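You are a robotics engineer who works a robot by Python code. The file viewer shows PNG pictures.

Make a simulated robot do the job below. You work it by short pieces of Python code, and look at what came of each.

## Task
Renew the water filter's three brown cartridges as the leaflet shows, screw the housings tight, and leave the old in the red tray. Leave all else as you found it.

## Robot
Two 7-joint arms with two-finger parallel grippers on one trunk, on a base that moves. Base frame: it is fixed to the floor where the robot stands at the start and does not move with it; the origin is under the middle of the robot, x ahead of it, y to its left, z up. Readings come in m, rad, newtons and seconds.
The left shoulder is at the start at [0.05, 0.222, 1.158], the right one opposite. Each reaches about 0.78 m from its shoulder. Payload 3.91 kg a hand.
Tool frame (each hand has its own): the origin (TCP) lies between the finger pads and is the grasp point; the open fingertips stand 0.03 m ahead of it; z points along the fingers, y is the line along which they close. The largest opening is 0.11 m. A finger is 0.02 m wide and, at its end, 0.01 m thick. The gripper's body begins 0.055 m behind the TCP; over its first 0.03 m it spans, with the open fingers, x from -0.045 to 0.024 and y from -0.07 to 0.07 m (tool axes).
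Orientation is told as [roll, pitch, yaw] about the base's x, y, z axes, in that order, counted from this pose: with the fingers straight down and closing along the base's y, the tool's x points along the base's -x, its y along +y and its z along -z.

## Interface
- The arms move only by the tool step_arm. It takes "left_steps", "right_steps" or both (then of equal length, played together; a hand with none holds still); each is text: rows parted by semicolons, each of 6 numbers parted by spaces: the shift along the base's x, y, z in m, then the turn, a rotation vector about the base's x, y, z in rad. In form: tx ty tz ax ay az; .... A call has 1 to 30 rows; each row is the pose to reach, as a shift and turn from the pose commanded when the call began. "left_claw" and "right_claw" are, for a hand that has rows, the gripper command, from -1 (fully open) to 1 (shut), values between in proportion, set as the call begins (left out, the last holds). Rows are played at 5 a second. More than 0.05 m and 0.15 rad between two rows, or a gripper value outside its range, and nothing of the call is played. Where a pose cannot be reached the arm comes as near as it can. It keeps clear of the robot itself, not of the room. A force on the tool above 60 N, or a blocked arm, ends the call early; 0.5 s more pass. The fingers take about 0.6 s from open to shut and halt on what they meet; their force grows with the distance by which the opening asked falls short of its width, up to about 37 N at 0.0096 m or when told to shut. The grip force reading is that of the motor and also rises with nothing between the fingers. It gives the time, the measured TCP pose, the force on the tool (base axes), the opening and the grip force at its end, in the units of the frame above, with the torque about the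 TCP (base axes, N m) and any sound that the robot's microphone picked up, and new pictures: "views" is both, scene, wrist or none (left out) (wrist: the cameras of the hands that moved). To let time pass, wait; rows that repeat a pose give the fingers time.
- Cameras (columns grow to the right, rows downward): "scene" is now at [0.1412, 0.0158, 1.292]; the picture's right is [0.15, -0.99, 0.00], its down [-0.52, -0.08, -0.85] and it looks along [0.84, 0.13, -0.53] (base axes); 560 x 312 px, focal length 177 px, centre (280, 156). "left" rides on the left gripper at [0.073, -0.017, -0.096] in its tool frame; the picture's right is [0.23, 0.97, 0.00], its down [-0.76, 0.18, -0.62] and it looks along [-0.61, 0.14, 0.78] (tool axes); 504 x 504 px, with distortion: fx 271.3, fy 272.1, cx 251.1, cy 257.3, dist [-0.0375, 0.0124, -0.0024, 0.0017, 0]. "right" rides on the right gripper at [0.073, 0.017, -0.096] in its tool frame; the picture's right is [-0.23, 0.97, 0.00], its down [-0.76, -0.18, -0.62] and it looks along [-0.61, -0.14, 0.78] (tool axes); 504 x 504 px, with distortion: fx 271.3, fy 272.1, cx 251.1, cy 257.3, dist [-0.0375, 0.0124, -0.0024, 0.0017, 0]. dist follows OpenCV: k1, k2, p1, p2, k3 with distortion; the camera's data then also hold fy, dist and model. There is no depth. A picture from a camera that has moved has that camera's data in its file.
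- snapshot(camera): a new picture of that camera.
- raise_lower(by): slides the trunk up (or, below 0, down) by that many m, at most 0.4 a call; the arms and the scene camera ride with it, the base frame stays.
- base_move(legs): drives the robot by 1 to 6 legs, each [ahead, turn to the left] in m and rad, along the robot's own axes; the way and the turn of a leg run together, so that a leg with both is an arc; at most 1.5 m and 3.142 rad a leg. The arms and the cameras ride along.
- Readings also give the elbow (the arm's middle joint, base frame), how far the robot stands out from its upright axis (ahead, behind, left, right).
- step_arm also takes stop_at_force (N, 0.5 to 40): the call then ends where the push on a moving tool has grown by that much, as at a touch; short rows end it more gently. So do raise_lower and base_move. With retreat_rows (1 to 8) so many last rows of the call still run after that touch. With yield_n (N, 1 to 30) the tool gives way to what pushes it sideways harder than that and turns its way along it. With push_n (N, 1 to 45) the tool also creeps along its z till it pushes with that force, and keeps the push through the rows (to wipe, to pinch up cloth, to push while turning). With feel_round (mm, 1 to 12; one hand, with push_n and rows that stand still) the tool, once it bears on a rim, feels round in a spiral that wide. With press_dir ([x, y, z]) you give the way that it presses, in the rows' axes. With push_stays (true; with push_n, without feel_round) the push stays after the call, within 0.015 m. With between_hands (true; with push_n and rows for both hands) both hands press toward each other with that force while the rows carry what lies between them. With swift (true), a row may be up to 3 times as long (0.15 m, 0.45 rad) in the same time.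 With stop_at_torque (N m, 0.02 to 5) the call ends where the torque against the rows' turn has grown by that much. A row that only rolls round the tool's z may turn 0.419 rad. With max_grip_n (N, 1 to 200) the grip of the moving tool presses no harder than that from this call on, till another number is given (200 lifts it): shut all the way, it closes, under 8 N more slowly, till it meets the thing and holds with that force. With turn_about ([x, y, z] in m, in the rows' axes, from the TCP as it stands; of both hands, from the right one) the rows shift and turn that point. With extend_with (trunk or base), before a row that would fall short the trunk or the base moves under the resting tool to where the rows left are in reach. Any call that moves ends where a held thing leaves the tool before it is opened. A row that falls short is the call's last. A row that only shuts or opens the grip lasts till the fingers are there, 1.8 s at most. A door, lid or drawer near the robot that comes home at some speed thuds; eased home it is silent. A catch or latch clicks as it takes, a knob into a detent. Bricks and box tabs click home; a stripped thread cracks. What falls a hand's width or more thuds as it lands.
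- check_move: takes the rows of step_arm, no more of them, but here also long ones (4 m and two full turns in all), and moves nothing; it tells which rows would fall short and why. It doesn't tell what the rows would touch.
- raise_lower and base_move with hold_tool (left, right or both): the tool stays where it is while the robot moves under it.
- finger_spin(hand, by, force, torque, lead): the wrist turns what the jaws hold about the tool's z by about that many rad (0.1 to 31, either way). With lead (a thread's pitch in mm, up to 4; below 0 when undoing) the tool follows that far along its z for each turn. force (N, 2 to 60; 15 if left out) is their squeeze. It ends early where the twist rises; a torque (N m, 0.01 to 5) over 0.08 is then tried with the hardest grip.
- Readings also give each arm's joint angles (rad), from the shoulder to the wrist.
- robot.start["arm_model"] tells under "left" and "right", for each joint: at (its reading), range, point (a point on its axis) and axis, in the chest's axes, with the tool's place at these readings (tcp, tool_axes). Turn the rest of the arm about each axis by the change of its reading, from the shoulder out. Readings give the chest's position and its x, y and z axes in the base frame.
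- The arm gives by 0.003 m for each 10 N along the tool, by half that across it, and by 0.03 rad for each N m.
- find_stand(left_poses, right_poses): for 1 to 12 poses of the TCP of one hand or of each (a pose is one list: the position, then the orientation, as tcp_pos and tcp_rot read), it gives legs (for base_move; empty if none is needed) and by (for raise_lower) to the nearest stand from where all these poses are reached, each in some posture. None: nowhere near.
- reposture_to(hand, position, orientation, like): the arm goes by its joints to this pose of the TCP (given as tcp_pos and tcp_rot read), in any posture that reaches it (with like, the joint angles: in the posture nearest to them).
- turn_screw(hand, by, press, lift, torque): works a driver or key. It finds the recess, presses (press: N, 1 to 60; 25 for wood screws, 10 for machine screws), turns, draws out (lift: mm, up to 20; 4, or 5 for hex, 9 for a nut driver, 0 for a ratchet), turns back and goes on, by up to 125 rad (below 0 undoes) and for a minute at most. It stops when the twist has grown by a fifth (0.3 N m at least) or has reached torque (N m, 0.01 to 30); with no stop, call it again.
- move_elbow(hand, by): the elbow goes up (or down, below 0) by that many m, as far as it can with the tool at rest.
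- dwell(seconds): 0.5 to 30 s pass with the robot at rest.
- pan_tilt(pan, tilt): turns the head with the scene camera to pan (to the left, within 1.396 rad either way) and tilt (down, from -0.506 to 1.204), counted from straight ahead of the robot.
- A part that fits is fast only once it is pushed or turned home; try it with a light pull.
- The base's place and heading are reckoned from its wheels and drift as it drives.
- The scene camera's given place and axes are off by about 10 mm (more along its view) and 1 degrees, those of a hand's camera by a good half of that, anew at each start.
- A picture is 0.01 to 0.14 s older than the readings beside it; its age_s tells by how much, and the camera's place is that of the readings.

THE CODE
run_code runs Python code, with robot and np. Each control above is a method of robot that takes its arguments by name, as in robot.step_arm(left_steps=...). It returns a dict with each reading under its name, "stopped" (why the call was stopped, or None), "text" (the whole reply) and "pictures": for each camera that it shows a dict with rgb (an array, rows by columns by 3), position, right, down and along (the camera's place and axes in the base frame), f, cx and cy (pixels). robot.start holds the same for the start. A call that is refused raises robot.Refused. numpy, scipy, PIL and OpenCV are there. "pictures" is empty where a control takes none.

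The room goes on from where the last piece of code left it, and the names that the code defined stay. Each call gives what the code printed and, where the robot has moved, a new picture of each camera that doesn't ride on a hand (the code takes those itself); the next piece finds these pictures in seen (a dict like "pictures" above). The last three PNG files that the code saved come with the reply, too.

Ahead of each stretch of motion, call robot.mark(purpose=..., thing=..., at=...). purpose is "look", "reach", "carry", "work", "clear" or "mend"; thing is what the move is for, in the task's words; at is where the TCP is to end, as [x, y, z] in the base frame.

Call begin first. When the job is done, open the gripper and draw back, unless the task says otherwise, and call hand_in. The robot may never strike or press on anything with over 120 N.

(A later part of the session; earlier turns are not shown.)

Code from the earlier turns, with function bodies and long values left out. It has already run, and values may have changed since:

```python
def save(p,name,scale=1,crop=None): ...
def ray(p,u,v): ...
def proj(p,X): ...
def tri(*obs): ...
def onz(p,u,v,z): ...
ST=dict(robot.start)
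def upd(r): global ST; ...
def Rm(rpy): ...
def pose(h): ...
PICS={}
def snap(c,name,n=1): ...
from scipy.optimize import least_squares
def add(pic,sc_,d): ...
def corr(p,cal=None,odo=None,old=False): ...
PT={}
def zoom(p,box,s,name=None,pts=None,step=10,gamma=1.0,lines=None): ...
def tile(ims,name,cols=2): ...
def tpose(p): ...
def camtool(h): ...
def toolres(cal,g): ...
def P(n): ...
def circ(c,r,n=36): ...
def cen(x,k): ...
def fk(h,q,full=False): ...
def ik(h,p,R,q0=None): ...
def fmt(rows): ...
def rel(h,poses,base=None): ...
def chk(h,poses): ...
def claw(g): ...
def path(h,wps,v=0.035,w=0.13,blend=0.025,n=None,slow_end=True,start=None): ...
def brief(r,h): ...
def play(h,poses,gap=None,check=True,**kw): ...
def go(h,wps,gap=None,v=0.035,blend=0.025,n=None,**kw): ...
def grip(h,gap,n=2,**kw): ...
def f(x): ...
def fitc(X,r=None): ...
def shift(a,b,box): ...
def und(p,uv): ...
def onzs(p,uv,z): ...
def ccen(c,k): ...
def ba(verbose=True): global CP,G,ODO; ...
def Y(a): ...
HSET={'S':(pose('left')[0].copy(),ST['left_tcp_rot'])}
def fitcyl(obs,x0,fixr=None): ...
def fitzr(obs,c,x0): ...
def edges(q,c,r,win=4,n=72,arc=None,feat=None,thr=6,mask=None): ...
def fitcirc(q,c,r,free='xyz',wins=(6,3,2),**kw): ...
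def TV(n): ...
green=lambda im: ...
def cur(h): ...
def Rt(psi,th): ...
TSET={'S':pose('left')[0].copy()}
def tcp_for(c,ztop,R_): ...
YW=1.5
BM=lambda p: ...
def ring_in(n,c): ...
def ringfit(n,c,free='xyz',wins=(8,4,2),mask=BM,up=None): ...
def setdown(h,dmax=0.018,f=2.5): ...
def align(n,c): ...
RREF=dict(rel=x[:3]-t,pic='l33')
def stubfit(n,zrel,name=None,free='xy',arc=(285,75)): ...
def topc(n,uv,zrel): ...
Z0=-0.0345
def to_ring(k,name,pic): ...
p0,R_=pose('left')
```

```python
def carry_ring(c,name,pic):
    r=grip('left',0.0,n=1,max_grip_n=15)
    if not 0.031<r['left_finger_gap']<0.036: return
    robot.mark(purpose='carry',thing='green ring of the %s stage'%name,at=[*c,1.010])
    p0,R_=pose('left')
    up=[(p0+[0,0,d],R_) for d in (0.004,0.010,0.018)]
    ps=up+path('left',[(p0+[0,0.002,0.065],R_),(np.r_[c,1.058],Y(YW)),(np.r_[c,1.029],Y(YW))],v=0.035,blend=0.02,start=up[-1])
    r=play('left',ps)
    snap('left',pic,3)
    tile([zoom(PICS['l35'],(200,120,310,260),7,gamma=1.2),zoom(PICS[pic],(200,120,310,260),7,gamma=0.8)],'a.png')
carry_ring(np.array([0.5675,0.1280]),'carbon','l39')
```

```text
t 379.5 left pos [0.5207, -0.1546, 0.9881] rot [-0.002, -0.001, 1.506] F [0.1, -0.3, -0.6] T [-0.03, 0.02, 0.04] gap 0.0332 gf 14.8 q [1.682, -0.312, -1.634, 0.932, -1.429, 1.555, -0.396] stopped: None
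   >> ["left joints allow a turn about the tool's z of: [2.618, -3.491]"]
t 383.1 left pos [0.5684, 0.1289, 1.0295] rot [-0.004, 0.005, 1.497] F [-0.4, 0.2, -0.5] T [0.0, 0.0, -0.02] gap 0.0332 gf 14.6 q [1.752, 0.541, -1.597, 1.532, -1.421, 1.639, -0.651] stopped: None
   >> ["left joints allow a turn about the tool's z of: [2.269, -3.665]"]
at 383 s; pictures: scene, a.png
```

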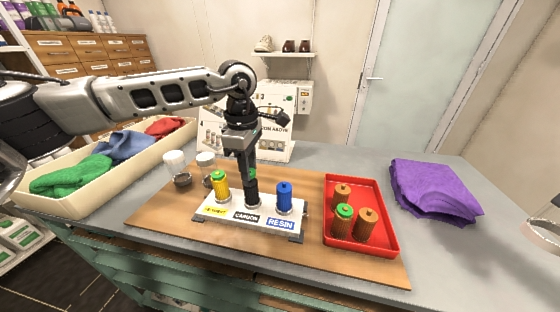

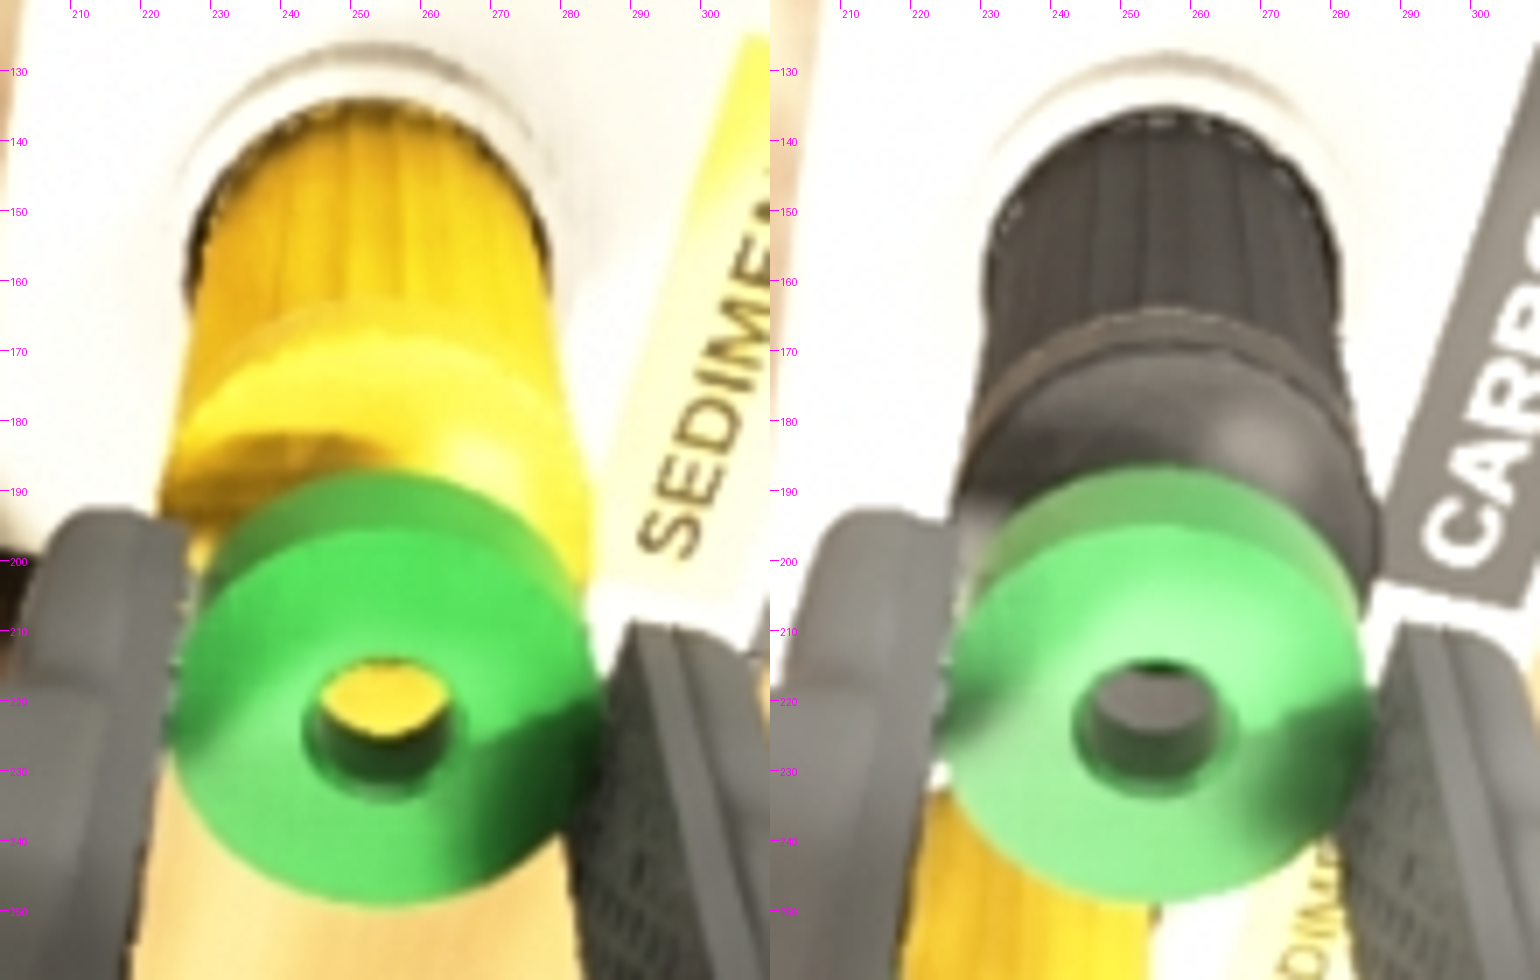

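```python
c,e=topc('l39',[(256.3,168.6),(242,172),(270,172),(225.7,194),(287.4,196),(232,180),(280.5,180.5)],Z0-0.0195);print(c,e)
d=c-np.array([0.0,0.0019]);print(d)
p0,R_=pose('left')
robot.mark(purpose='work',thing='green ring of the carbon stage',at=(p0+[*d,-0.0195]).tolist())
r=play('left',[(p0+[*d,-z],R_) for z in np.arange(0.002,0.0291,0.003)],stop_at_force=8)
snap('left','l40',2)
tile([zoom(PICS[n],(200,120,310,260),7,step=10,gamma=1) for n in('l37','l40')],'a.png')
```

```text
[-0.0009  0.0015] 0.00034
[-0.0009 -0.0004]
t 385.6 left pos [0.5685, 0.1278, 1.011] rot [-0.004, 0.005, 1.497] F [0.5, 0.1, 0.5] T [0.0, -0.01, 0.01] gap 0.0332 gf 14.3 q [1.716, 0.546, -1.613, 1.548, -1.45, 1.604, -0.642] stopped: stopped in row 10 (left hand): the force on the tool changed by as much as was asked; the commanded pose now lies on the row's line, as far along as the tool got
   >> ["left joints allow a turn about the tool's z of: [2.269, -3.665]", "stopped in row 10 (left hand): the force on the tool changed by as much as was asked; the commanded pose now lies on the row's line, as far along as the tool got"]
at 386 s; pictures: scene, a.png
```

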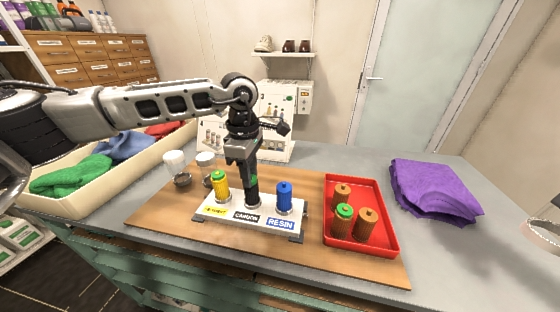

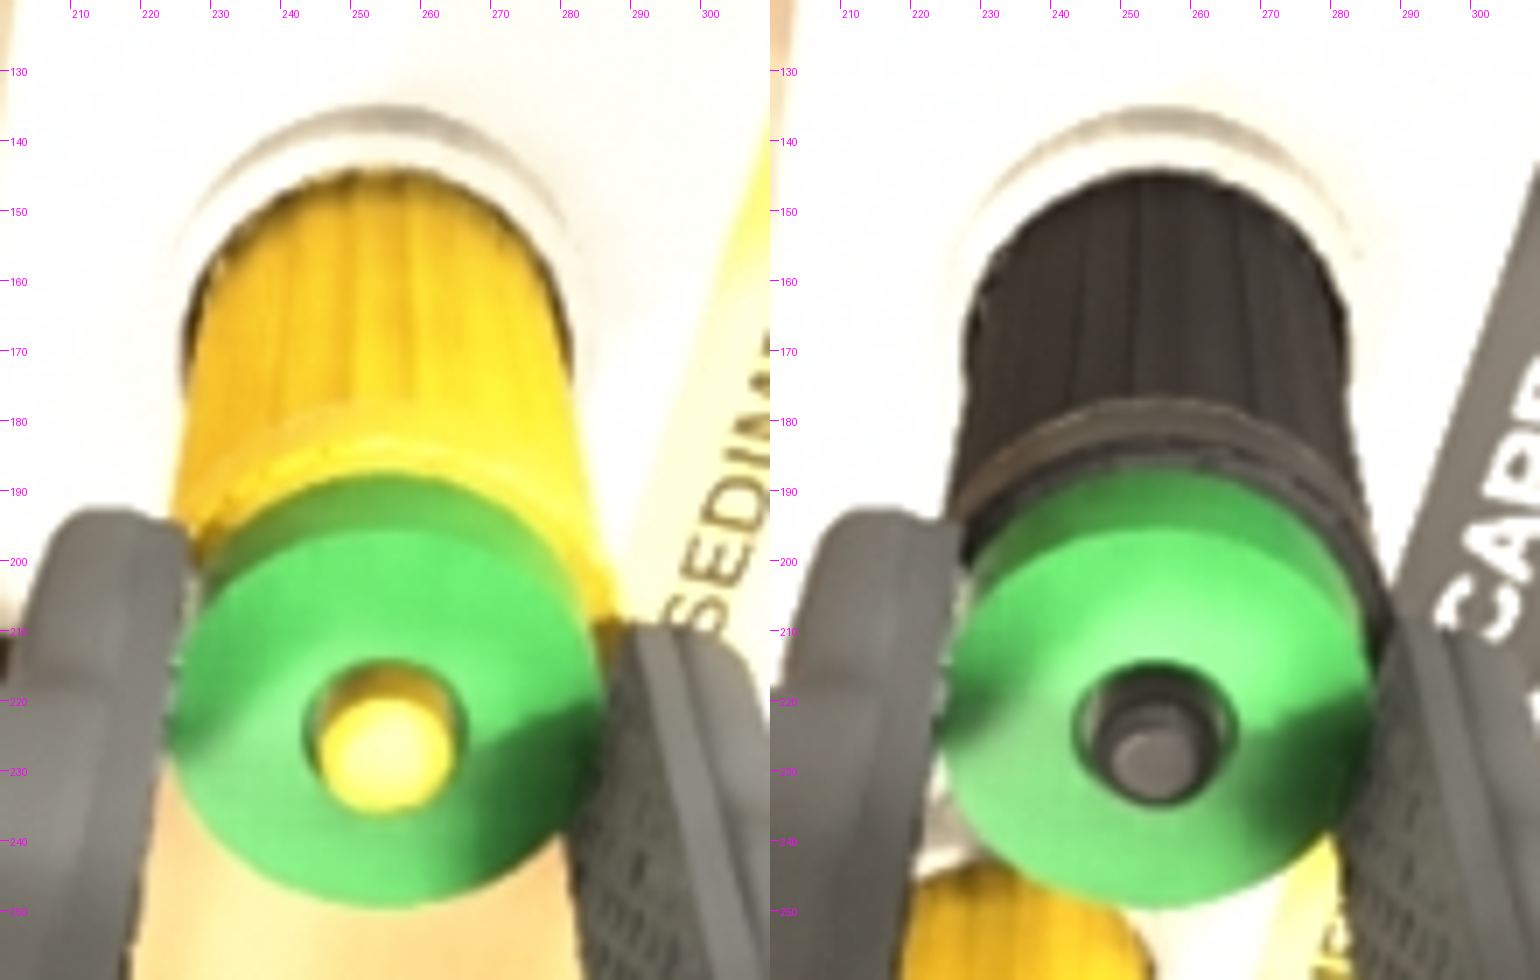

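```python
p0,R_=pose('left')
robot.mark(purpose='clear',thing='green ring of the carbon stage',at=(p0+[0,0,0.04]).tolist())
r=play('left',[(p0,R_)],gap=0.05,check=False)
rl=to_ring('R','resin','l41')
```

```text
t 386.2 left pos [0.5687, 0.1277, 1.0109] rot [-0.004, 0.005, 1.497] F [-0.4, 0.2, 0.7] T [-0.01, 0.02, 0.06] gap 0.0501 gf 0.0 q [1.716, 0.545, -1.613, 1.548, -1.45, 1.602, -0.642] stopped: None
   >> ["left joints allow a turn about the tool's z of: [2.269, -3.665]"]
t 389.0 left pos [0.5194, -0.1021, 0.9849] rot [0.002, -0.006, 1.501] F [0.2, -0.4, 0.5] T [0.01, 0.03, 0.0] gap 0.0501 gf 0.0 q [1.677, -0.11, -1.623, 1.199, -1.449, 1.555, -0.335] stopped: None
   >> ["left joints allow a turn about the tool's z of: [2.618, -3.316]"]
[ 0.5192 -0.0991  0.9605] 0.11385134860115477 62 rel [-0.0002  0.003  -0.0244] ref [-0.0003  0.0022 -0.0256]
at 389 s; pictures: scene, a.png
```

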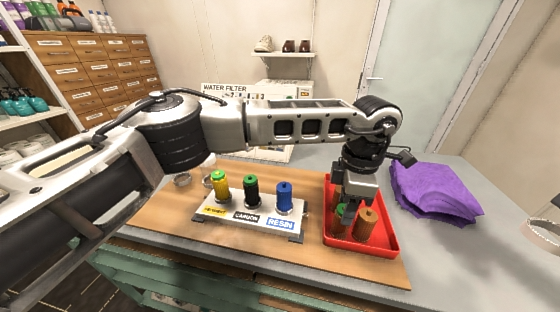

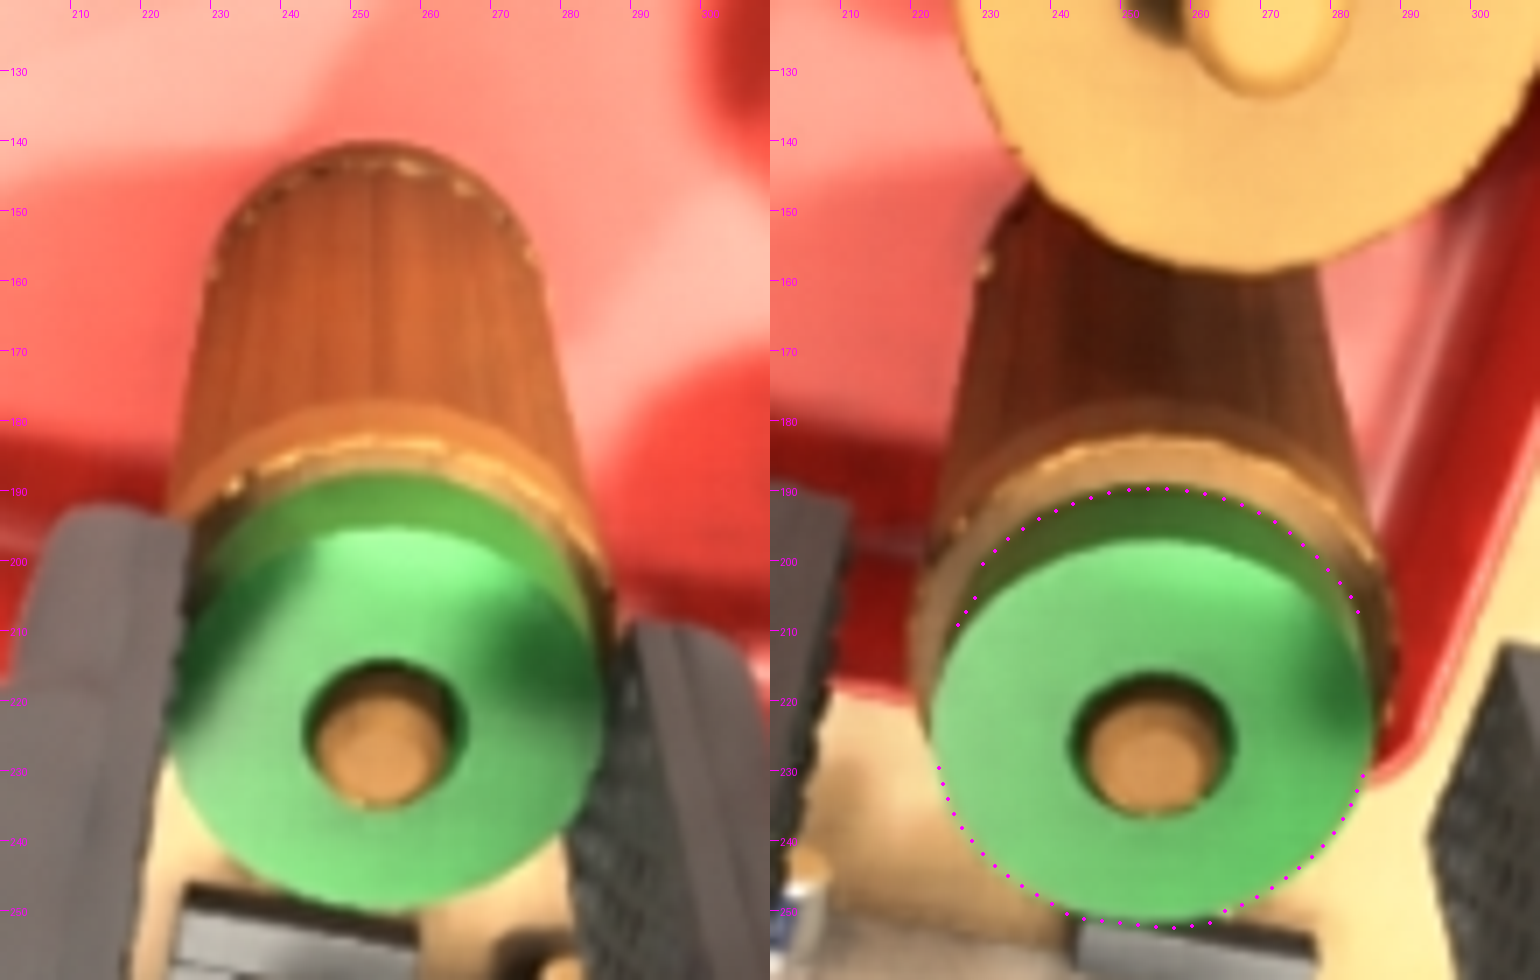

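```python
p0,R_=pose('left')
r=play('left',[(p0+[0,0,0.002],R_)]*6,gap=0.0,max_grip_n=15,check=False)
def carry_ring(c,name,pic):
    if not 0.031<ST['left_finger_gap']<0.036: return
    robot.mark(purpose='carry',thing='green ring of the %s stage'%name,at=[*c,1.010])
    p0,R_=pose('left')
    up=[(p0+[0,0,d],R_) for d in (0.004,0.010,0.018)]
    ps=up+path('left',[(p0+[0,0.002,0.062],R_),(np.r_[c,1.055],Y(YW)),(np.r_[c,1.029],Y(YW))],v=0.03,blend=0.018,start=up[-1])
    r=play('left',ps)
    snap('left',pic,3)
    tile([zoom(PICS['l39'],(200,120,310,260),7,gamma=0.8),zoom(PICS[pic],(200,120,310,260),7,gamma=1)],'a.png')
carry_ring(np.array([0.5603,0.0390]),'resin','l42')
```

```text
t 390.6 left pos [0.5196, -0.1022, 0.9878] rot [0.002, -0.006, 1.501] F [0.5, -0.5, 0.0] T [0.01, 0.0, -0.02] gap 0.0332 gf 13.6 q [1.681, -0.11, -1.621, 1.197, -1.445, 1.559, -0.337] stopped: None
   >> ["left joints allow a turn about the tool's z of: [2.618, -3.316]"]
t 393.6 left pos [0.5603, 0.0403, 1.0305] rot [0.001, -0.004, 1.501] F [-0.5, -0.7, 0.1] T [-0.01, -0.01, 0.02] gap 0.0332 gf 13.5 q [1.751, 0.298, -1.59, 1.419, -1.407, 1.634, -0.517] stopped: None
   >> ["left joints allow a turn about the tool's z of: [2.443, -3.84]"]
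at 394 s; pictures: scene, a.png
```

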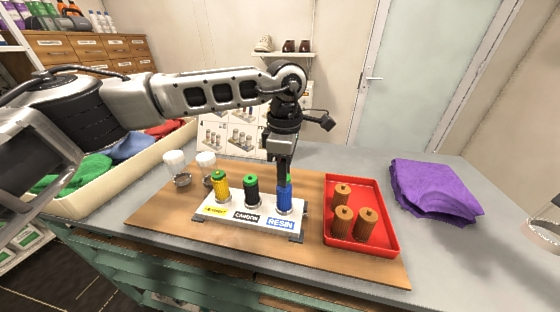

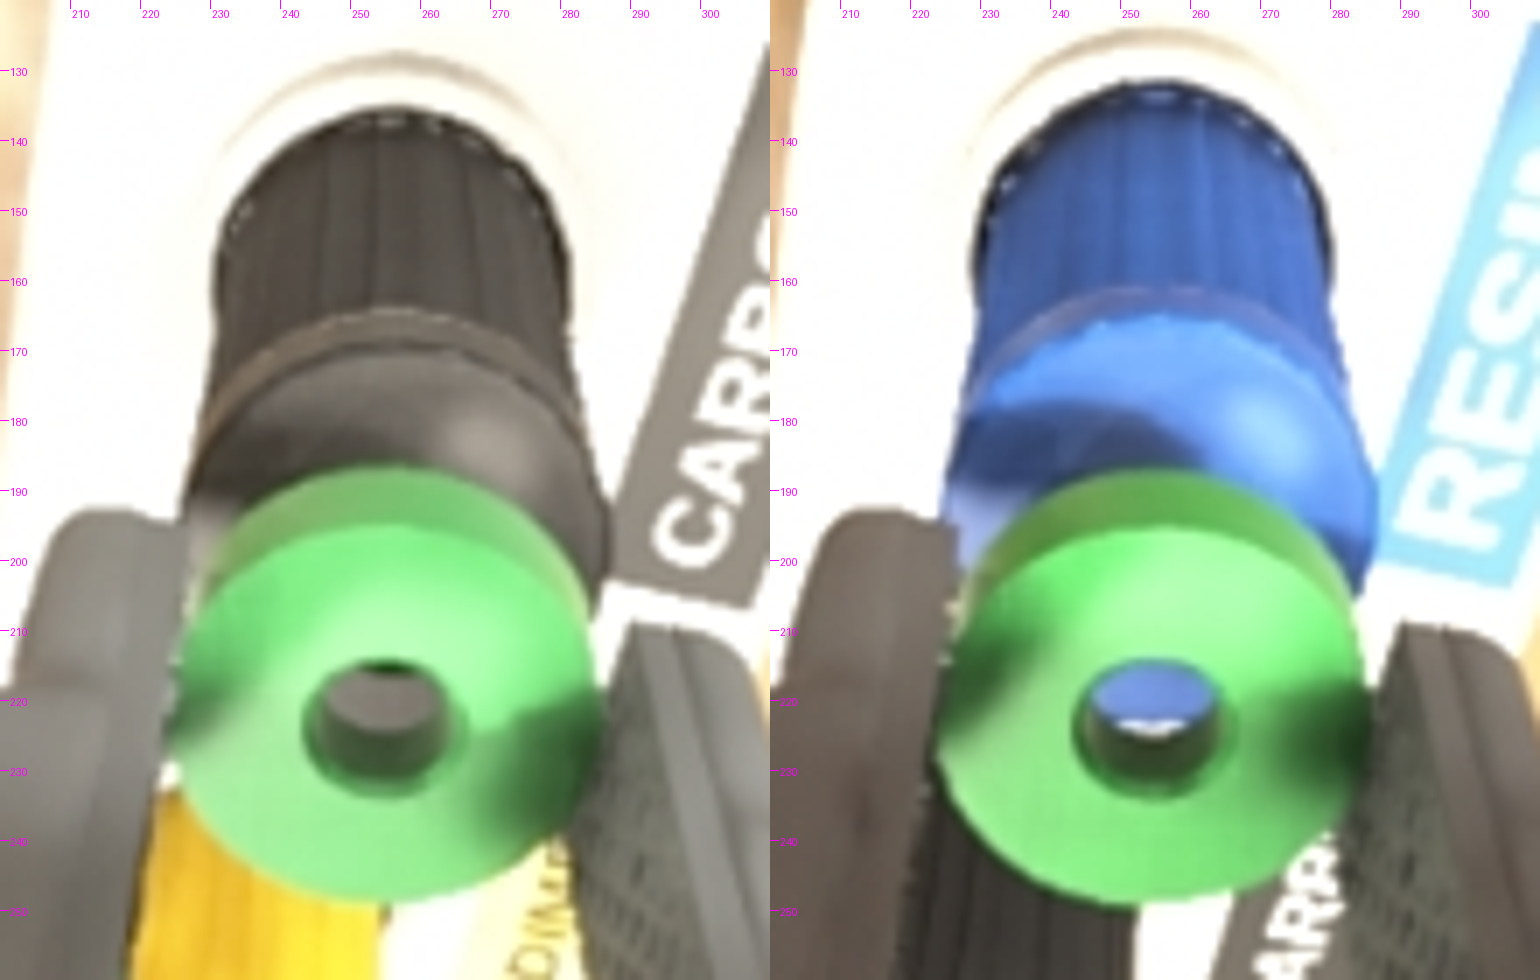

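```python
c,e=topc('l42',[(255.5,164.8),(241,168.3),(270,168.5),(224.6,191),(286.8,193),(231,176.5),(280,177)],Z0-0.020);print(c,e)
d=c-np.array([0.0,0.0021]);print(d)
p0,R_=pose('left')
robot.mark(purpose='work',thing='green ring of the resin stage',at=(p0+[*d,-0.020]).tolist())
r=play('left',[(p0+[*d,-z],R_) for z in np.arange(0.002,0.0291,0.003)],stop_at_force=8)
snap('left','l43',2)
tile([zoom(PICS[n],(200,120,310,260),7,step=10,gamma=1) for n in('l40','l43')],'a.png')
```

```text
[-0.0003  0.    ] 0.00034
[-0.0003 -0.0021]
t 396.1 left pos [0.5612, 0.0376, 1.0099] rot [0.002, -0.001, 1.501] F [-0.3, -0.3, -0.4] T [-0.01, -0.01, -0.01] gap 0.0332 gf 13.5 q [1.716, 0.295, -1.607, 1.429, -1.435, 1.599, -0.508] stopped: stopped in row 10 (left hand): the force on the tool changed by as much as was asked; the commanded pose now lies on the row's line, as far along as the tool got
   >> ["left joints allow a turn about the tool's z of: [2.443, -3.491]", "stopped in row 10 (left hand): the force on the tool changed by as much as was asked; the commanded pose now lies on the row's line, as far along as the tool got"]
at 396 s; pictures: scene, a.png
```

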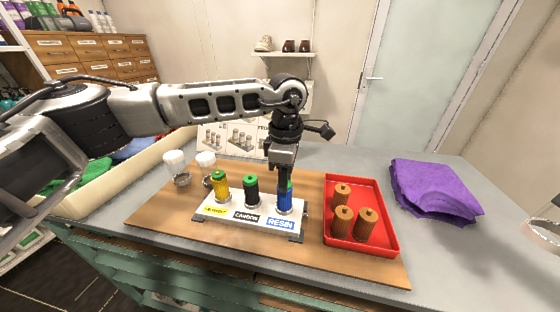

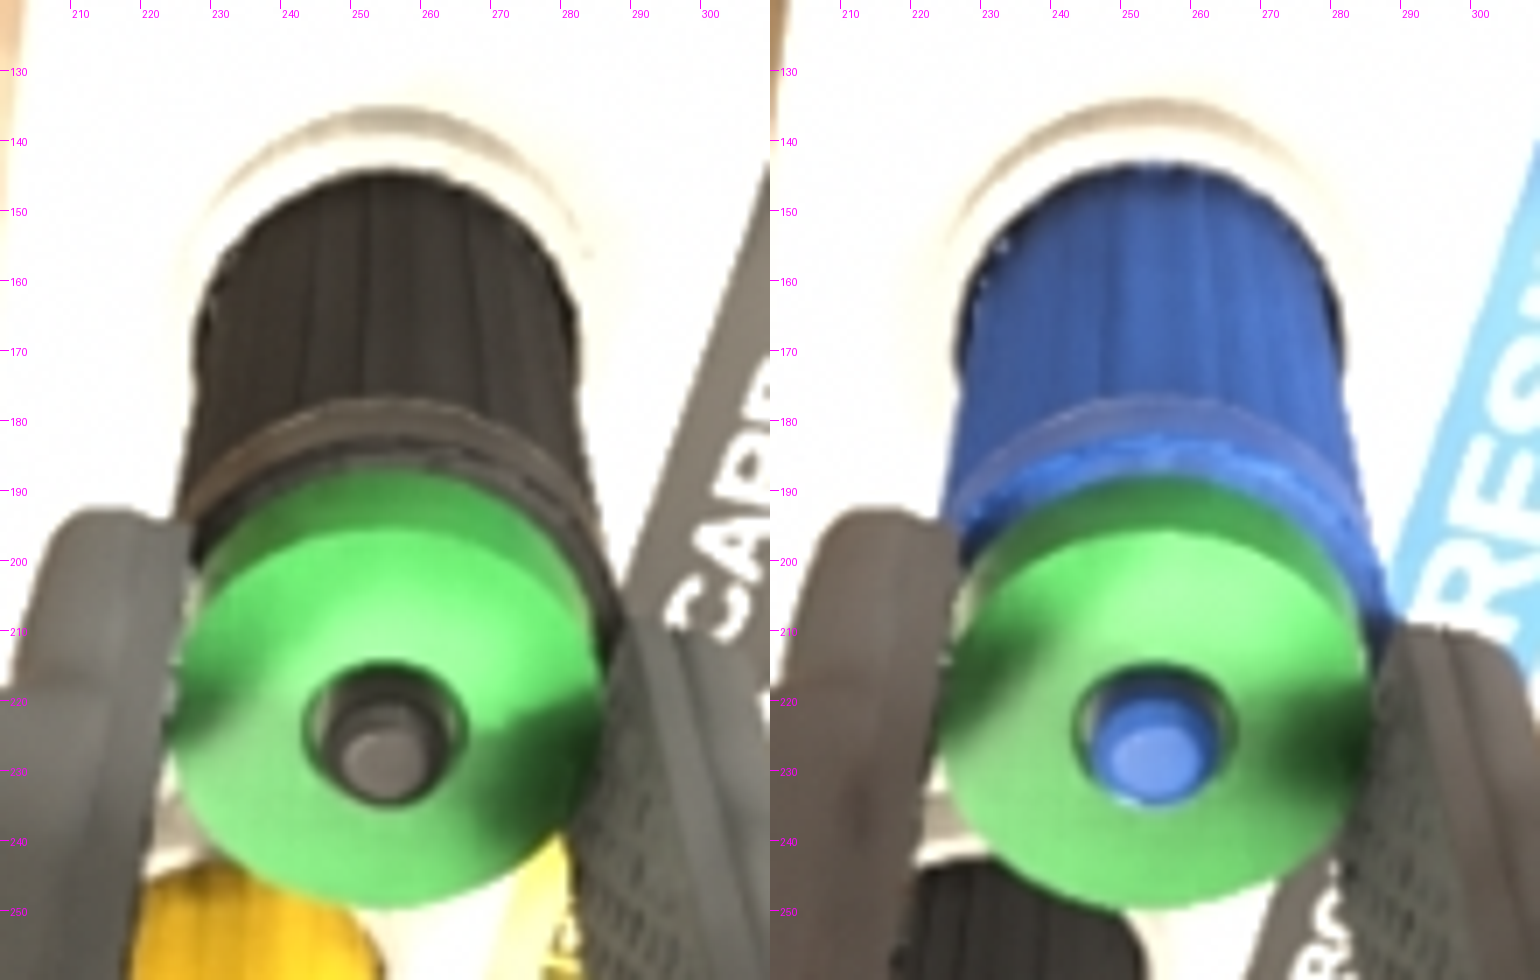

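```python
p0,R_=pose('left')
robot.mark(purpose='clear',thing='green ring of the resin stage',at=(p0+[0,0,0.04]).tolist())
r=play('left',[(p0,R_)],gap=0.05,check=False)
c=HSET['C'][0]
robot.mark(purpose='reach',thing='carbon housing',at=c.tolist())
r=go('left',[(p0+[0,0,0.05],R_),(np.r_[c[:2],1.05],Y(np.pi)),(c,Y(np.pi))],gap=0.076,v=0.035,blend=0.022)
snap('left','l44',3)
tg=np.array([0.5590,0.0393,1.007])
robot.mark(purpose='carry',thing='resin housing',at=tg.tolist())
r=go('right',[([0.555,0.02,1.125],Y(0.55)),(np.r_[tg[:2],1.103],Y(0.566))],v=0.035,blend=0.022)
snap('right','r4',3);save(PICS['r4'],'r.png',2)
tile([zoom(PICS[n],(180,120,330,310),5,step=10,gamma=1.5) for n in('l10','l44')],'a.png')
```

```text
t 396.7 left pos [0.5616, 0.0376, 1.0097] rot [0.002, -0.003, 1.501] F [-0.4, -0.3, 0.2] T [-0.02, 0.01, 0.0] gap 0.0503 gf 0.1 q [1.716, 0.295, -1.607, 1.429, -1.435, 1.599, -0.508] stopped: None
   >> ["left joints allow a turn about the tool's z of: [2.443, -3.491]"]
t 400.9 left pos [0.6585, 0.3005, 0.9695] rot [0.004, 0.002, 3.14] F [-0.1, 0.3, 0.8] T [-0.02, -0.01, -0.01] gap 0.0761 gf 0.1 q [1.655, 0.639, -1.703, 1.009, -1.468, 1.534, 0.36] stopped: None
   >> ["left joints allow a turn about the tool's z of: [3.316, -2.618]"]
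t 404.3 right pos [0.5588, 0.0388, 1.103] rot [-0.002, -0.004, 0.564] F [-0.6, -0.4, -0.5] T [0.02, 0.03, 0.02] gap 0.0586 gf 36.6 q [1.861, 0.016, -1.511, 1.108, -1.34, 1.754, -2.583] stopped: None
   >> ["right joints allow a turn about the tool's z of: [5.934, -0.349]"]
at 404 s; pictures: scene, r.png, a.png
```

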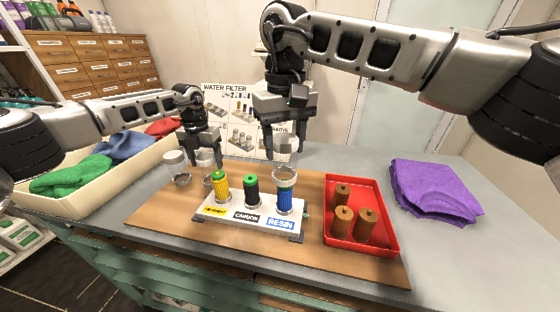

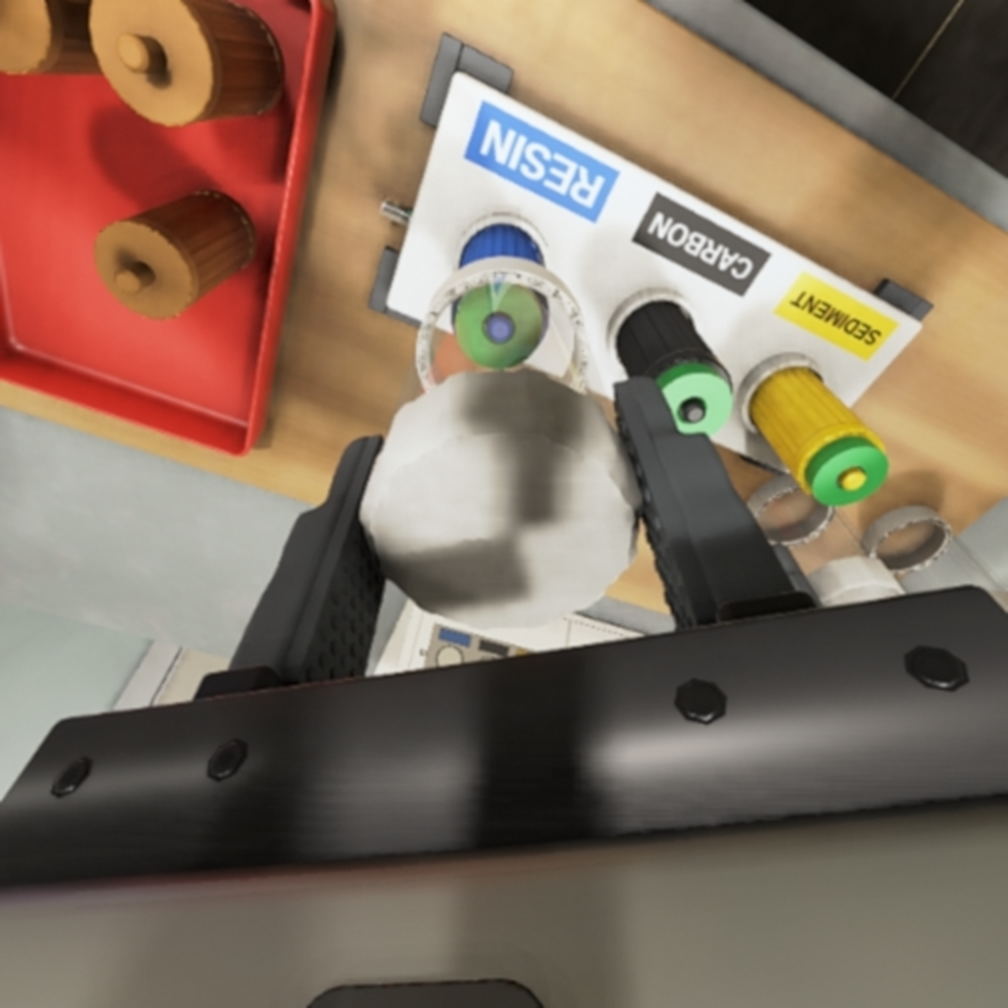

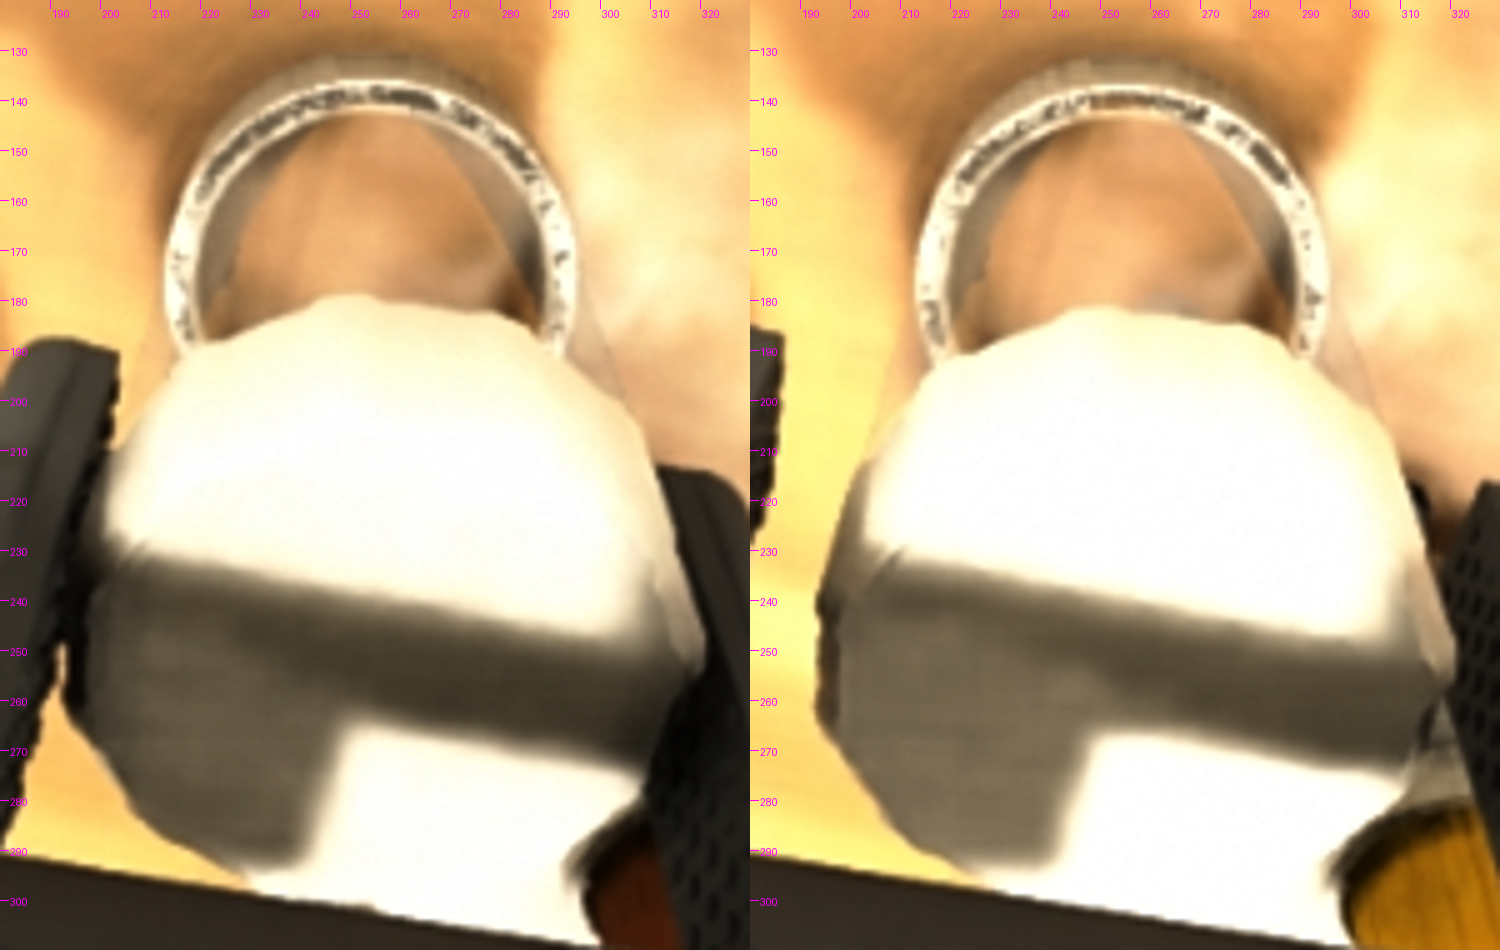

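```python
def locate(n,uvs):
    """TCP position (plate frame of the fit) from label corners"""
    q=TV(n);t,R=tpose(PICS[n]);ks=list(uvs)
    def f(d):
        p=dict(q);p['position']=q['position']+d
        return (proj(p,np.array([PT[k] for k in ks]))-np.array([uvs[k] for k in ks])).ravel()
    s=least_squares(f,np.zeros(3),x_scale=.001);return (t+s.x).round(4),np.abs(s.fun).max().round(2)
h2=lambda d:{k:np.array(v)/2 for k,v in d.items()}
print('r3',locate('r3',h2(dict(RNR=(476,110),RNL=(666,209),RFL=(631,277),RFR=(449,189),CNR=(716,237),CNL=(864,317),CFL=(820,371),CFR=(678,299),SNR=(905,339),SFR=(860,389)))),tpose(PICS['r3'])[0])
print('r4',locate('r4',h2(dict(RNR=(483,99),RNL=(621,170),RFL=(595,223),RFR=(464,157),CNR=(658,192),CNL=(771,253),CFL=(741,297),CFR=(631,240),SNR=(804,272),SFR=(774,313)))),tpose(PICS['r4'])[0])
print('r2',locate('r2',{k:np.array(v)/3 for k,v in dict(CFR=(522,314),CNR=(423,350),RFL=(562,411),RNL=(469,441)).items()}),tpose(PICS['r2'])[0])
t,R=tpose(PICS['r4']);q=TV('r4')
xr,uv,e=fitcirc(q,[.560,.039,.9848],.017,free='xy',wins=(5,3,2),arc=[(100,260)],feat=green,thr=2);print('ring',xr.round(4),e)
xc,uvc,e=fitcirc(q,[.560,.039,t[2]-.1015+.011],.029,free='xy',wins=(3,2),arc=[(250,110)],thr=2);print('collar',xc.round(4),e)
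tile([zoom(PICS['r3'],(195,100,310,210),7),zoom(PICS['r4'],(195,100,310,210),7,pts=np.r_[uv,uvc])],'a.png')
```

```text
r3 (array([0.5589, 0.0387, 1.0103]), np.float64(0.52)) [0.5581 0.0388 1.011 ]
r4 (array([0.5585, 0.0393, 1.1014]), np.float64(0.95)) [0.5588 0.0388 1.103 ]
r2 (array([0.5593, 0.0412, 0.9966]), np.float64(0.38)) [0.5596 0.0408 0.9972]
ring [0.5615 0.038  0.9848 0.017 ] 0.057424187397929136
collar [0.558  0.0383 1.0125 0.029 ] 0.16636074870014783
at 404 s; pictures: a.png
```

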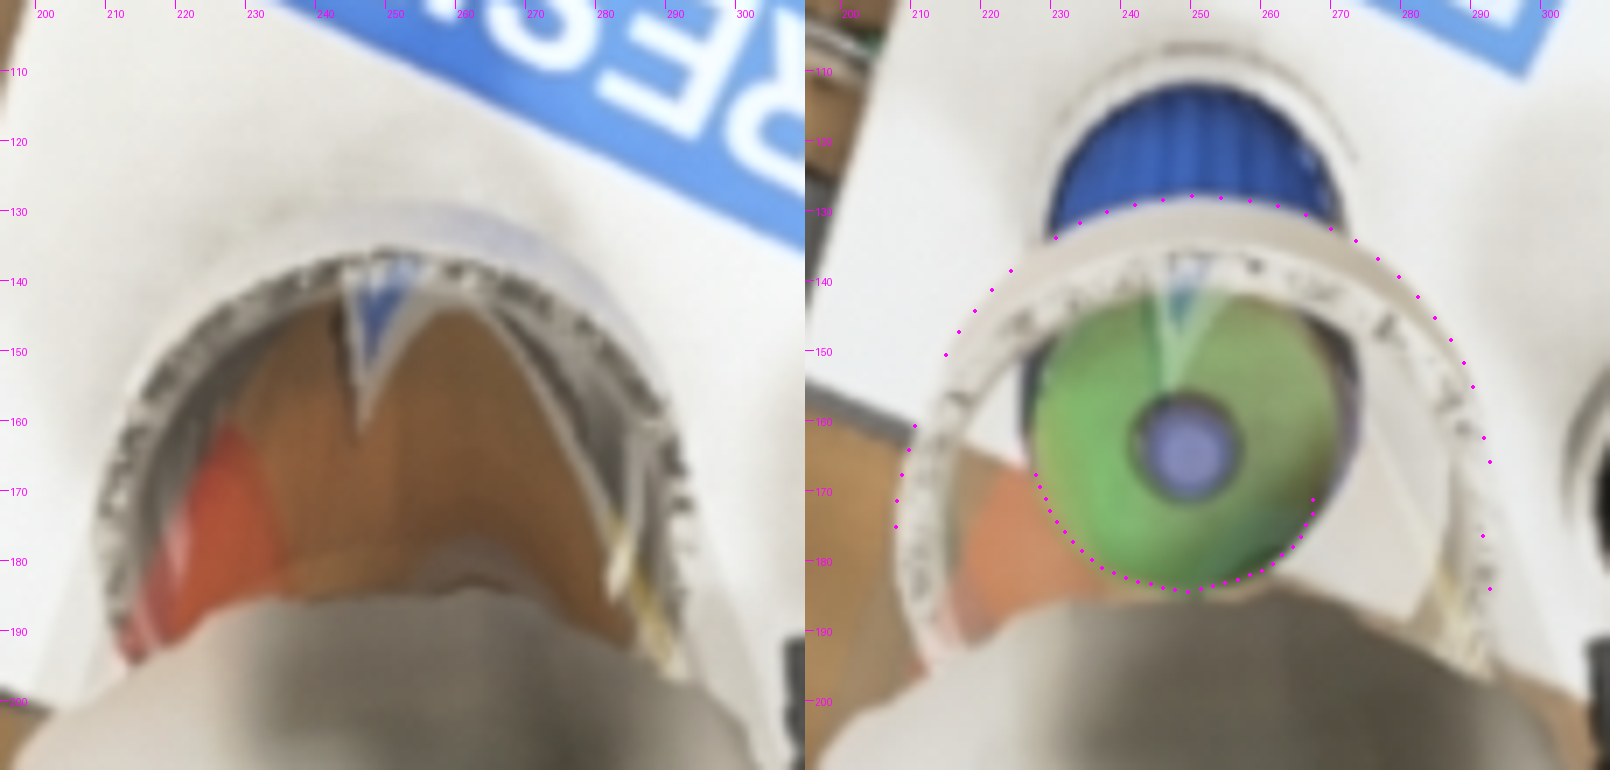

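```python
p0,R_=pose('right')
dz=[.012,.03,.05,.066,.078]
r=play('right',[(p0+[0.0002,-0.0007,-z],R_) for z in dz])
p0,R_=pose('right')
r=play('right',[(p0+[0,0,-z],R_) for z in np.arange(0.004,0.0301,0.003)],stop_at_force=4)
snap('right','r5',3)
tile([zoom(PICS[n],(195,50,350,210),5) for n in('r3','r5')],'a.png')
```

```text
t 405.6 right pos [0.5588, 0.0396, 1.0251] rot [-0.002, -0.004, 0.564] F [0.0, -0.4, -0.8] T [0.0, -0.01, 0.03] gap 0.0586 gf 35.8 q [1.731, 0.052, -1.581, 1.218, -1.422, 1.623, -2.534] stopped: None
   >> ["right joints allow a turn about the tool's z of: [5.934, -0.349]"]
t 407.7 right pos [0.5603, 0.038, 1.0062] rot [0.0, -0.004, 0.562] F [0.3, -0.1, -0.2] T [0.02, 0.04, -0.02] gap 0.0586 gf 36.3 q [1.698, 0.056, -1.599, 1.229, -1.445, 1.592, -2.531] stopped: stopped in row 8 (right hand): the force on the tool changed by as much as was asked; the commanded pose now lies on the row's line, as far along as the tool got
   >> ["right joints allow a turn about the tool's z of: [5.585, -0.349]", "stopped in row 8 (right hand): the force on the tool changed by as much as was asked; the commanded pose now lies on the row's line, as far along as the tool got"]
at 408 s; pictures: scene, a.png
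```

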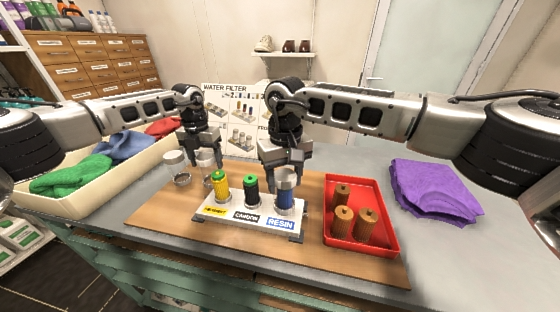

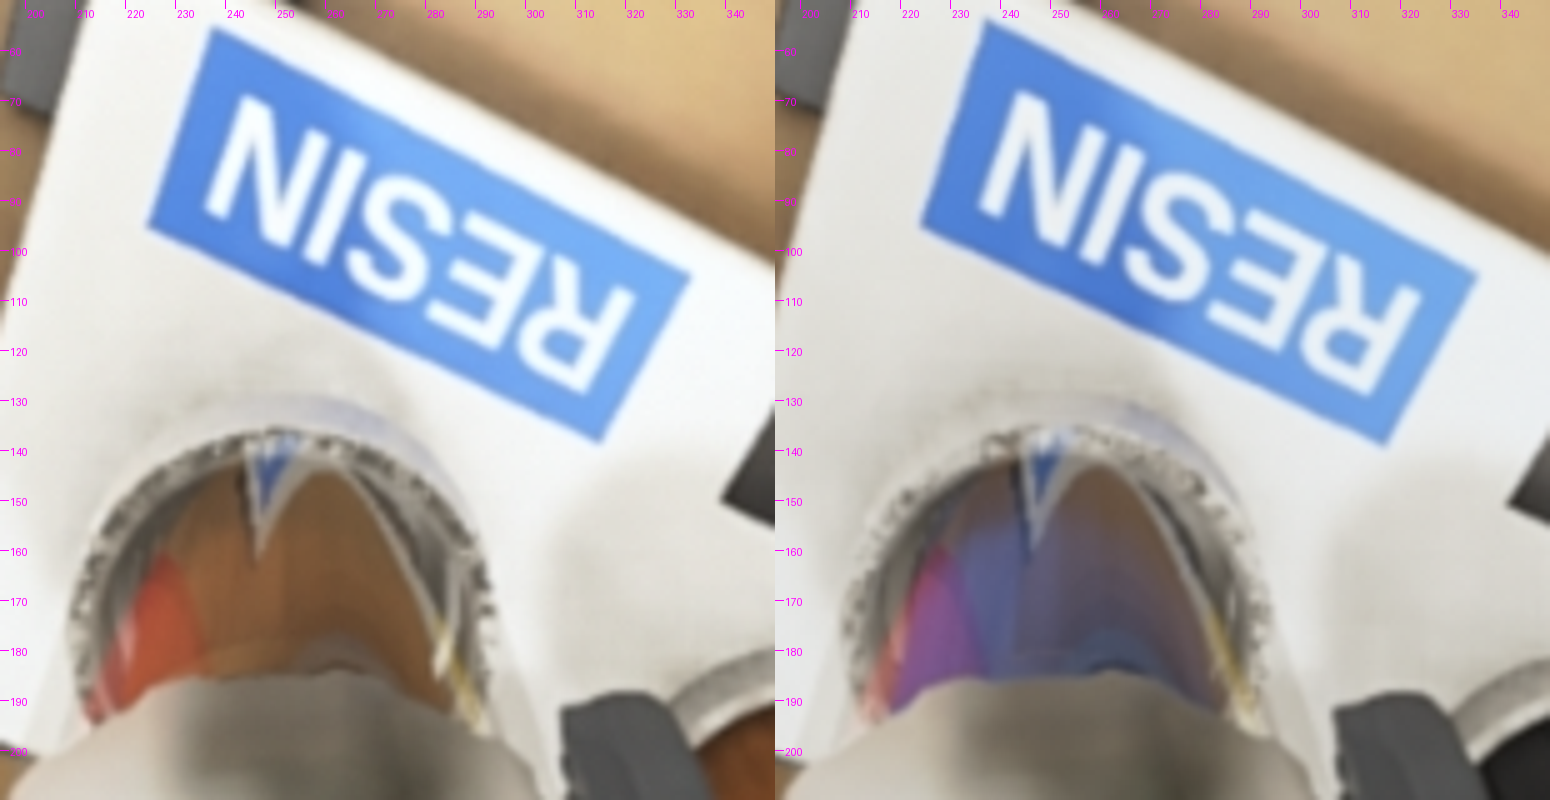

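```python
robot.mark(purpose='work',thing='resin housing',at=[0.560,0.039,0.997])
r=upd(robot.finger_spin(hand='right',by=24,force=25,torque=1.0,lead=3));brief(r,'right')
snap('right','r6',3);save(PICS['r6'],'r.png',2)
snap('scene','s12',2);zoom(PICS['s12'],(190,130,340,250),7,'s.png',step=0)
```

```text
t 473.9 right pos [0.5592, 0.0395, 0.9976] rot [0.001, 0.002, 2.323] F [0.6, 0.7, 0.4] T [0.04, -0.01, 0.0] gap 0.074 gf 0.0 q [1.693, 0.054, -1.621, 1.23, -1.443, 1.571, 1.991] stopped: the twist at the wrist rose to the torque asked for
   >> ['fingers rolled: 20.228', 'strokes: 8', 'stopped: the twist at the wrist rose to the torque asked for']
at 474 s; pictures: scene, r.png, s.png
```

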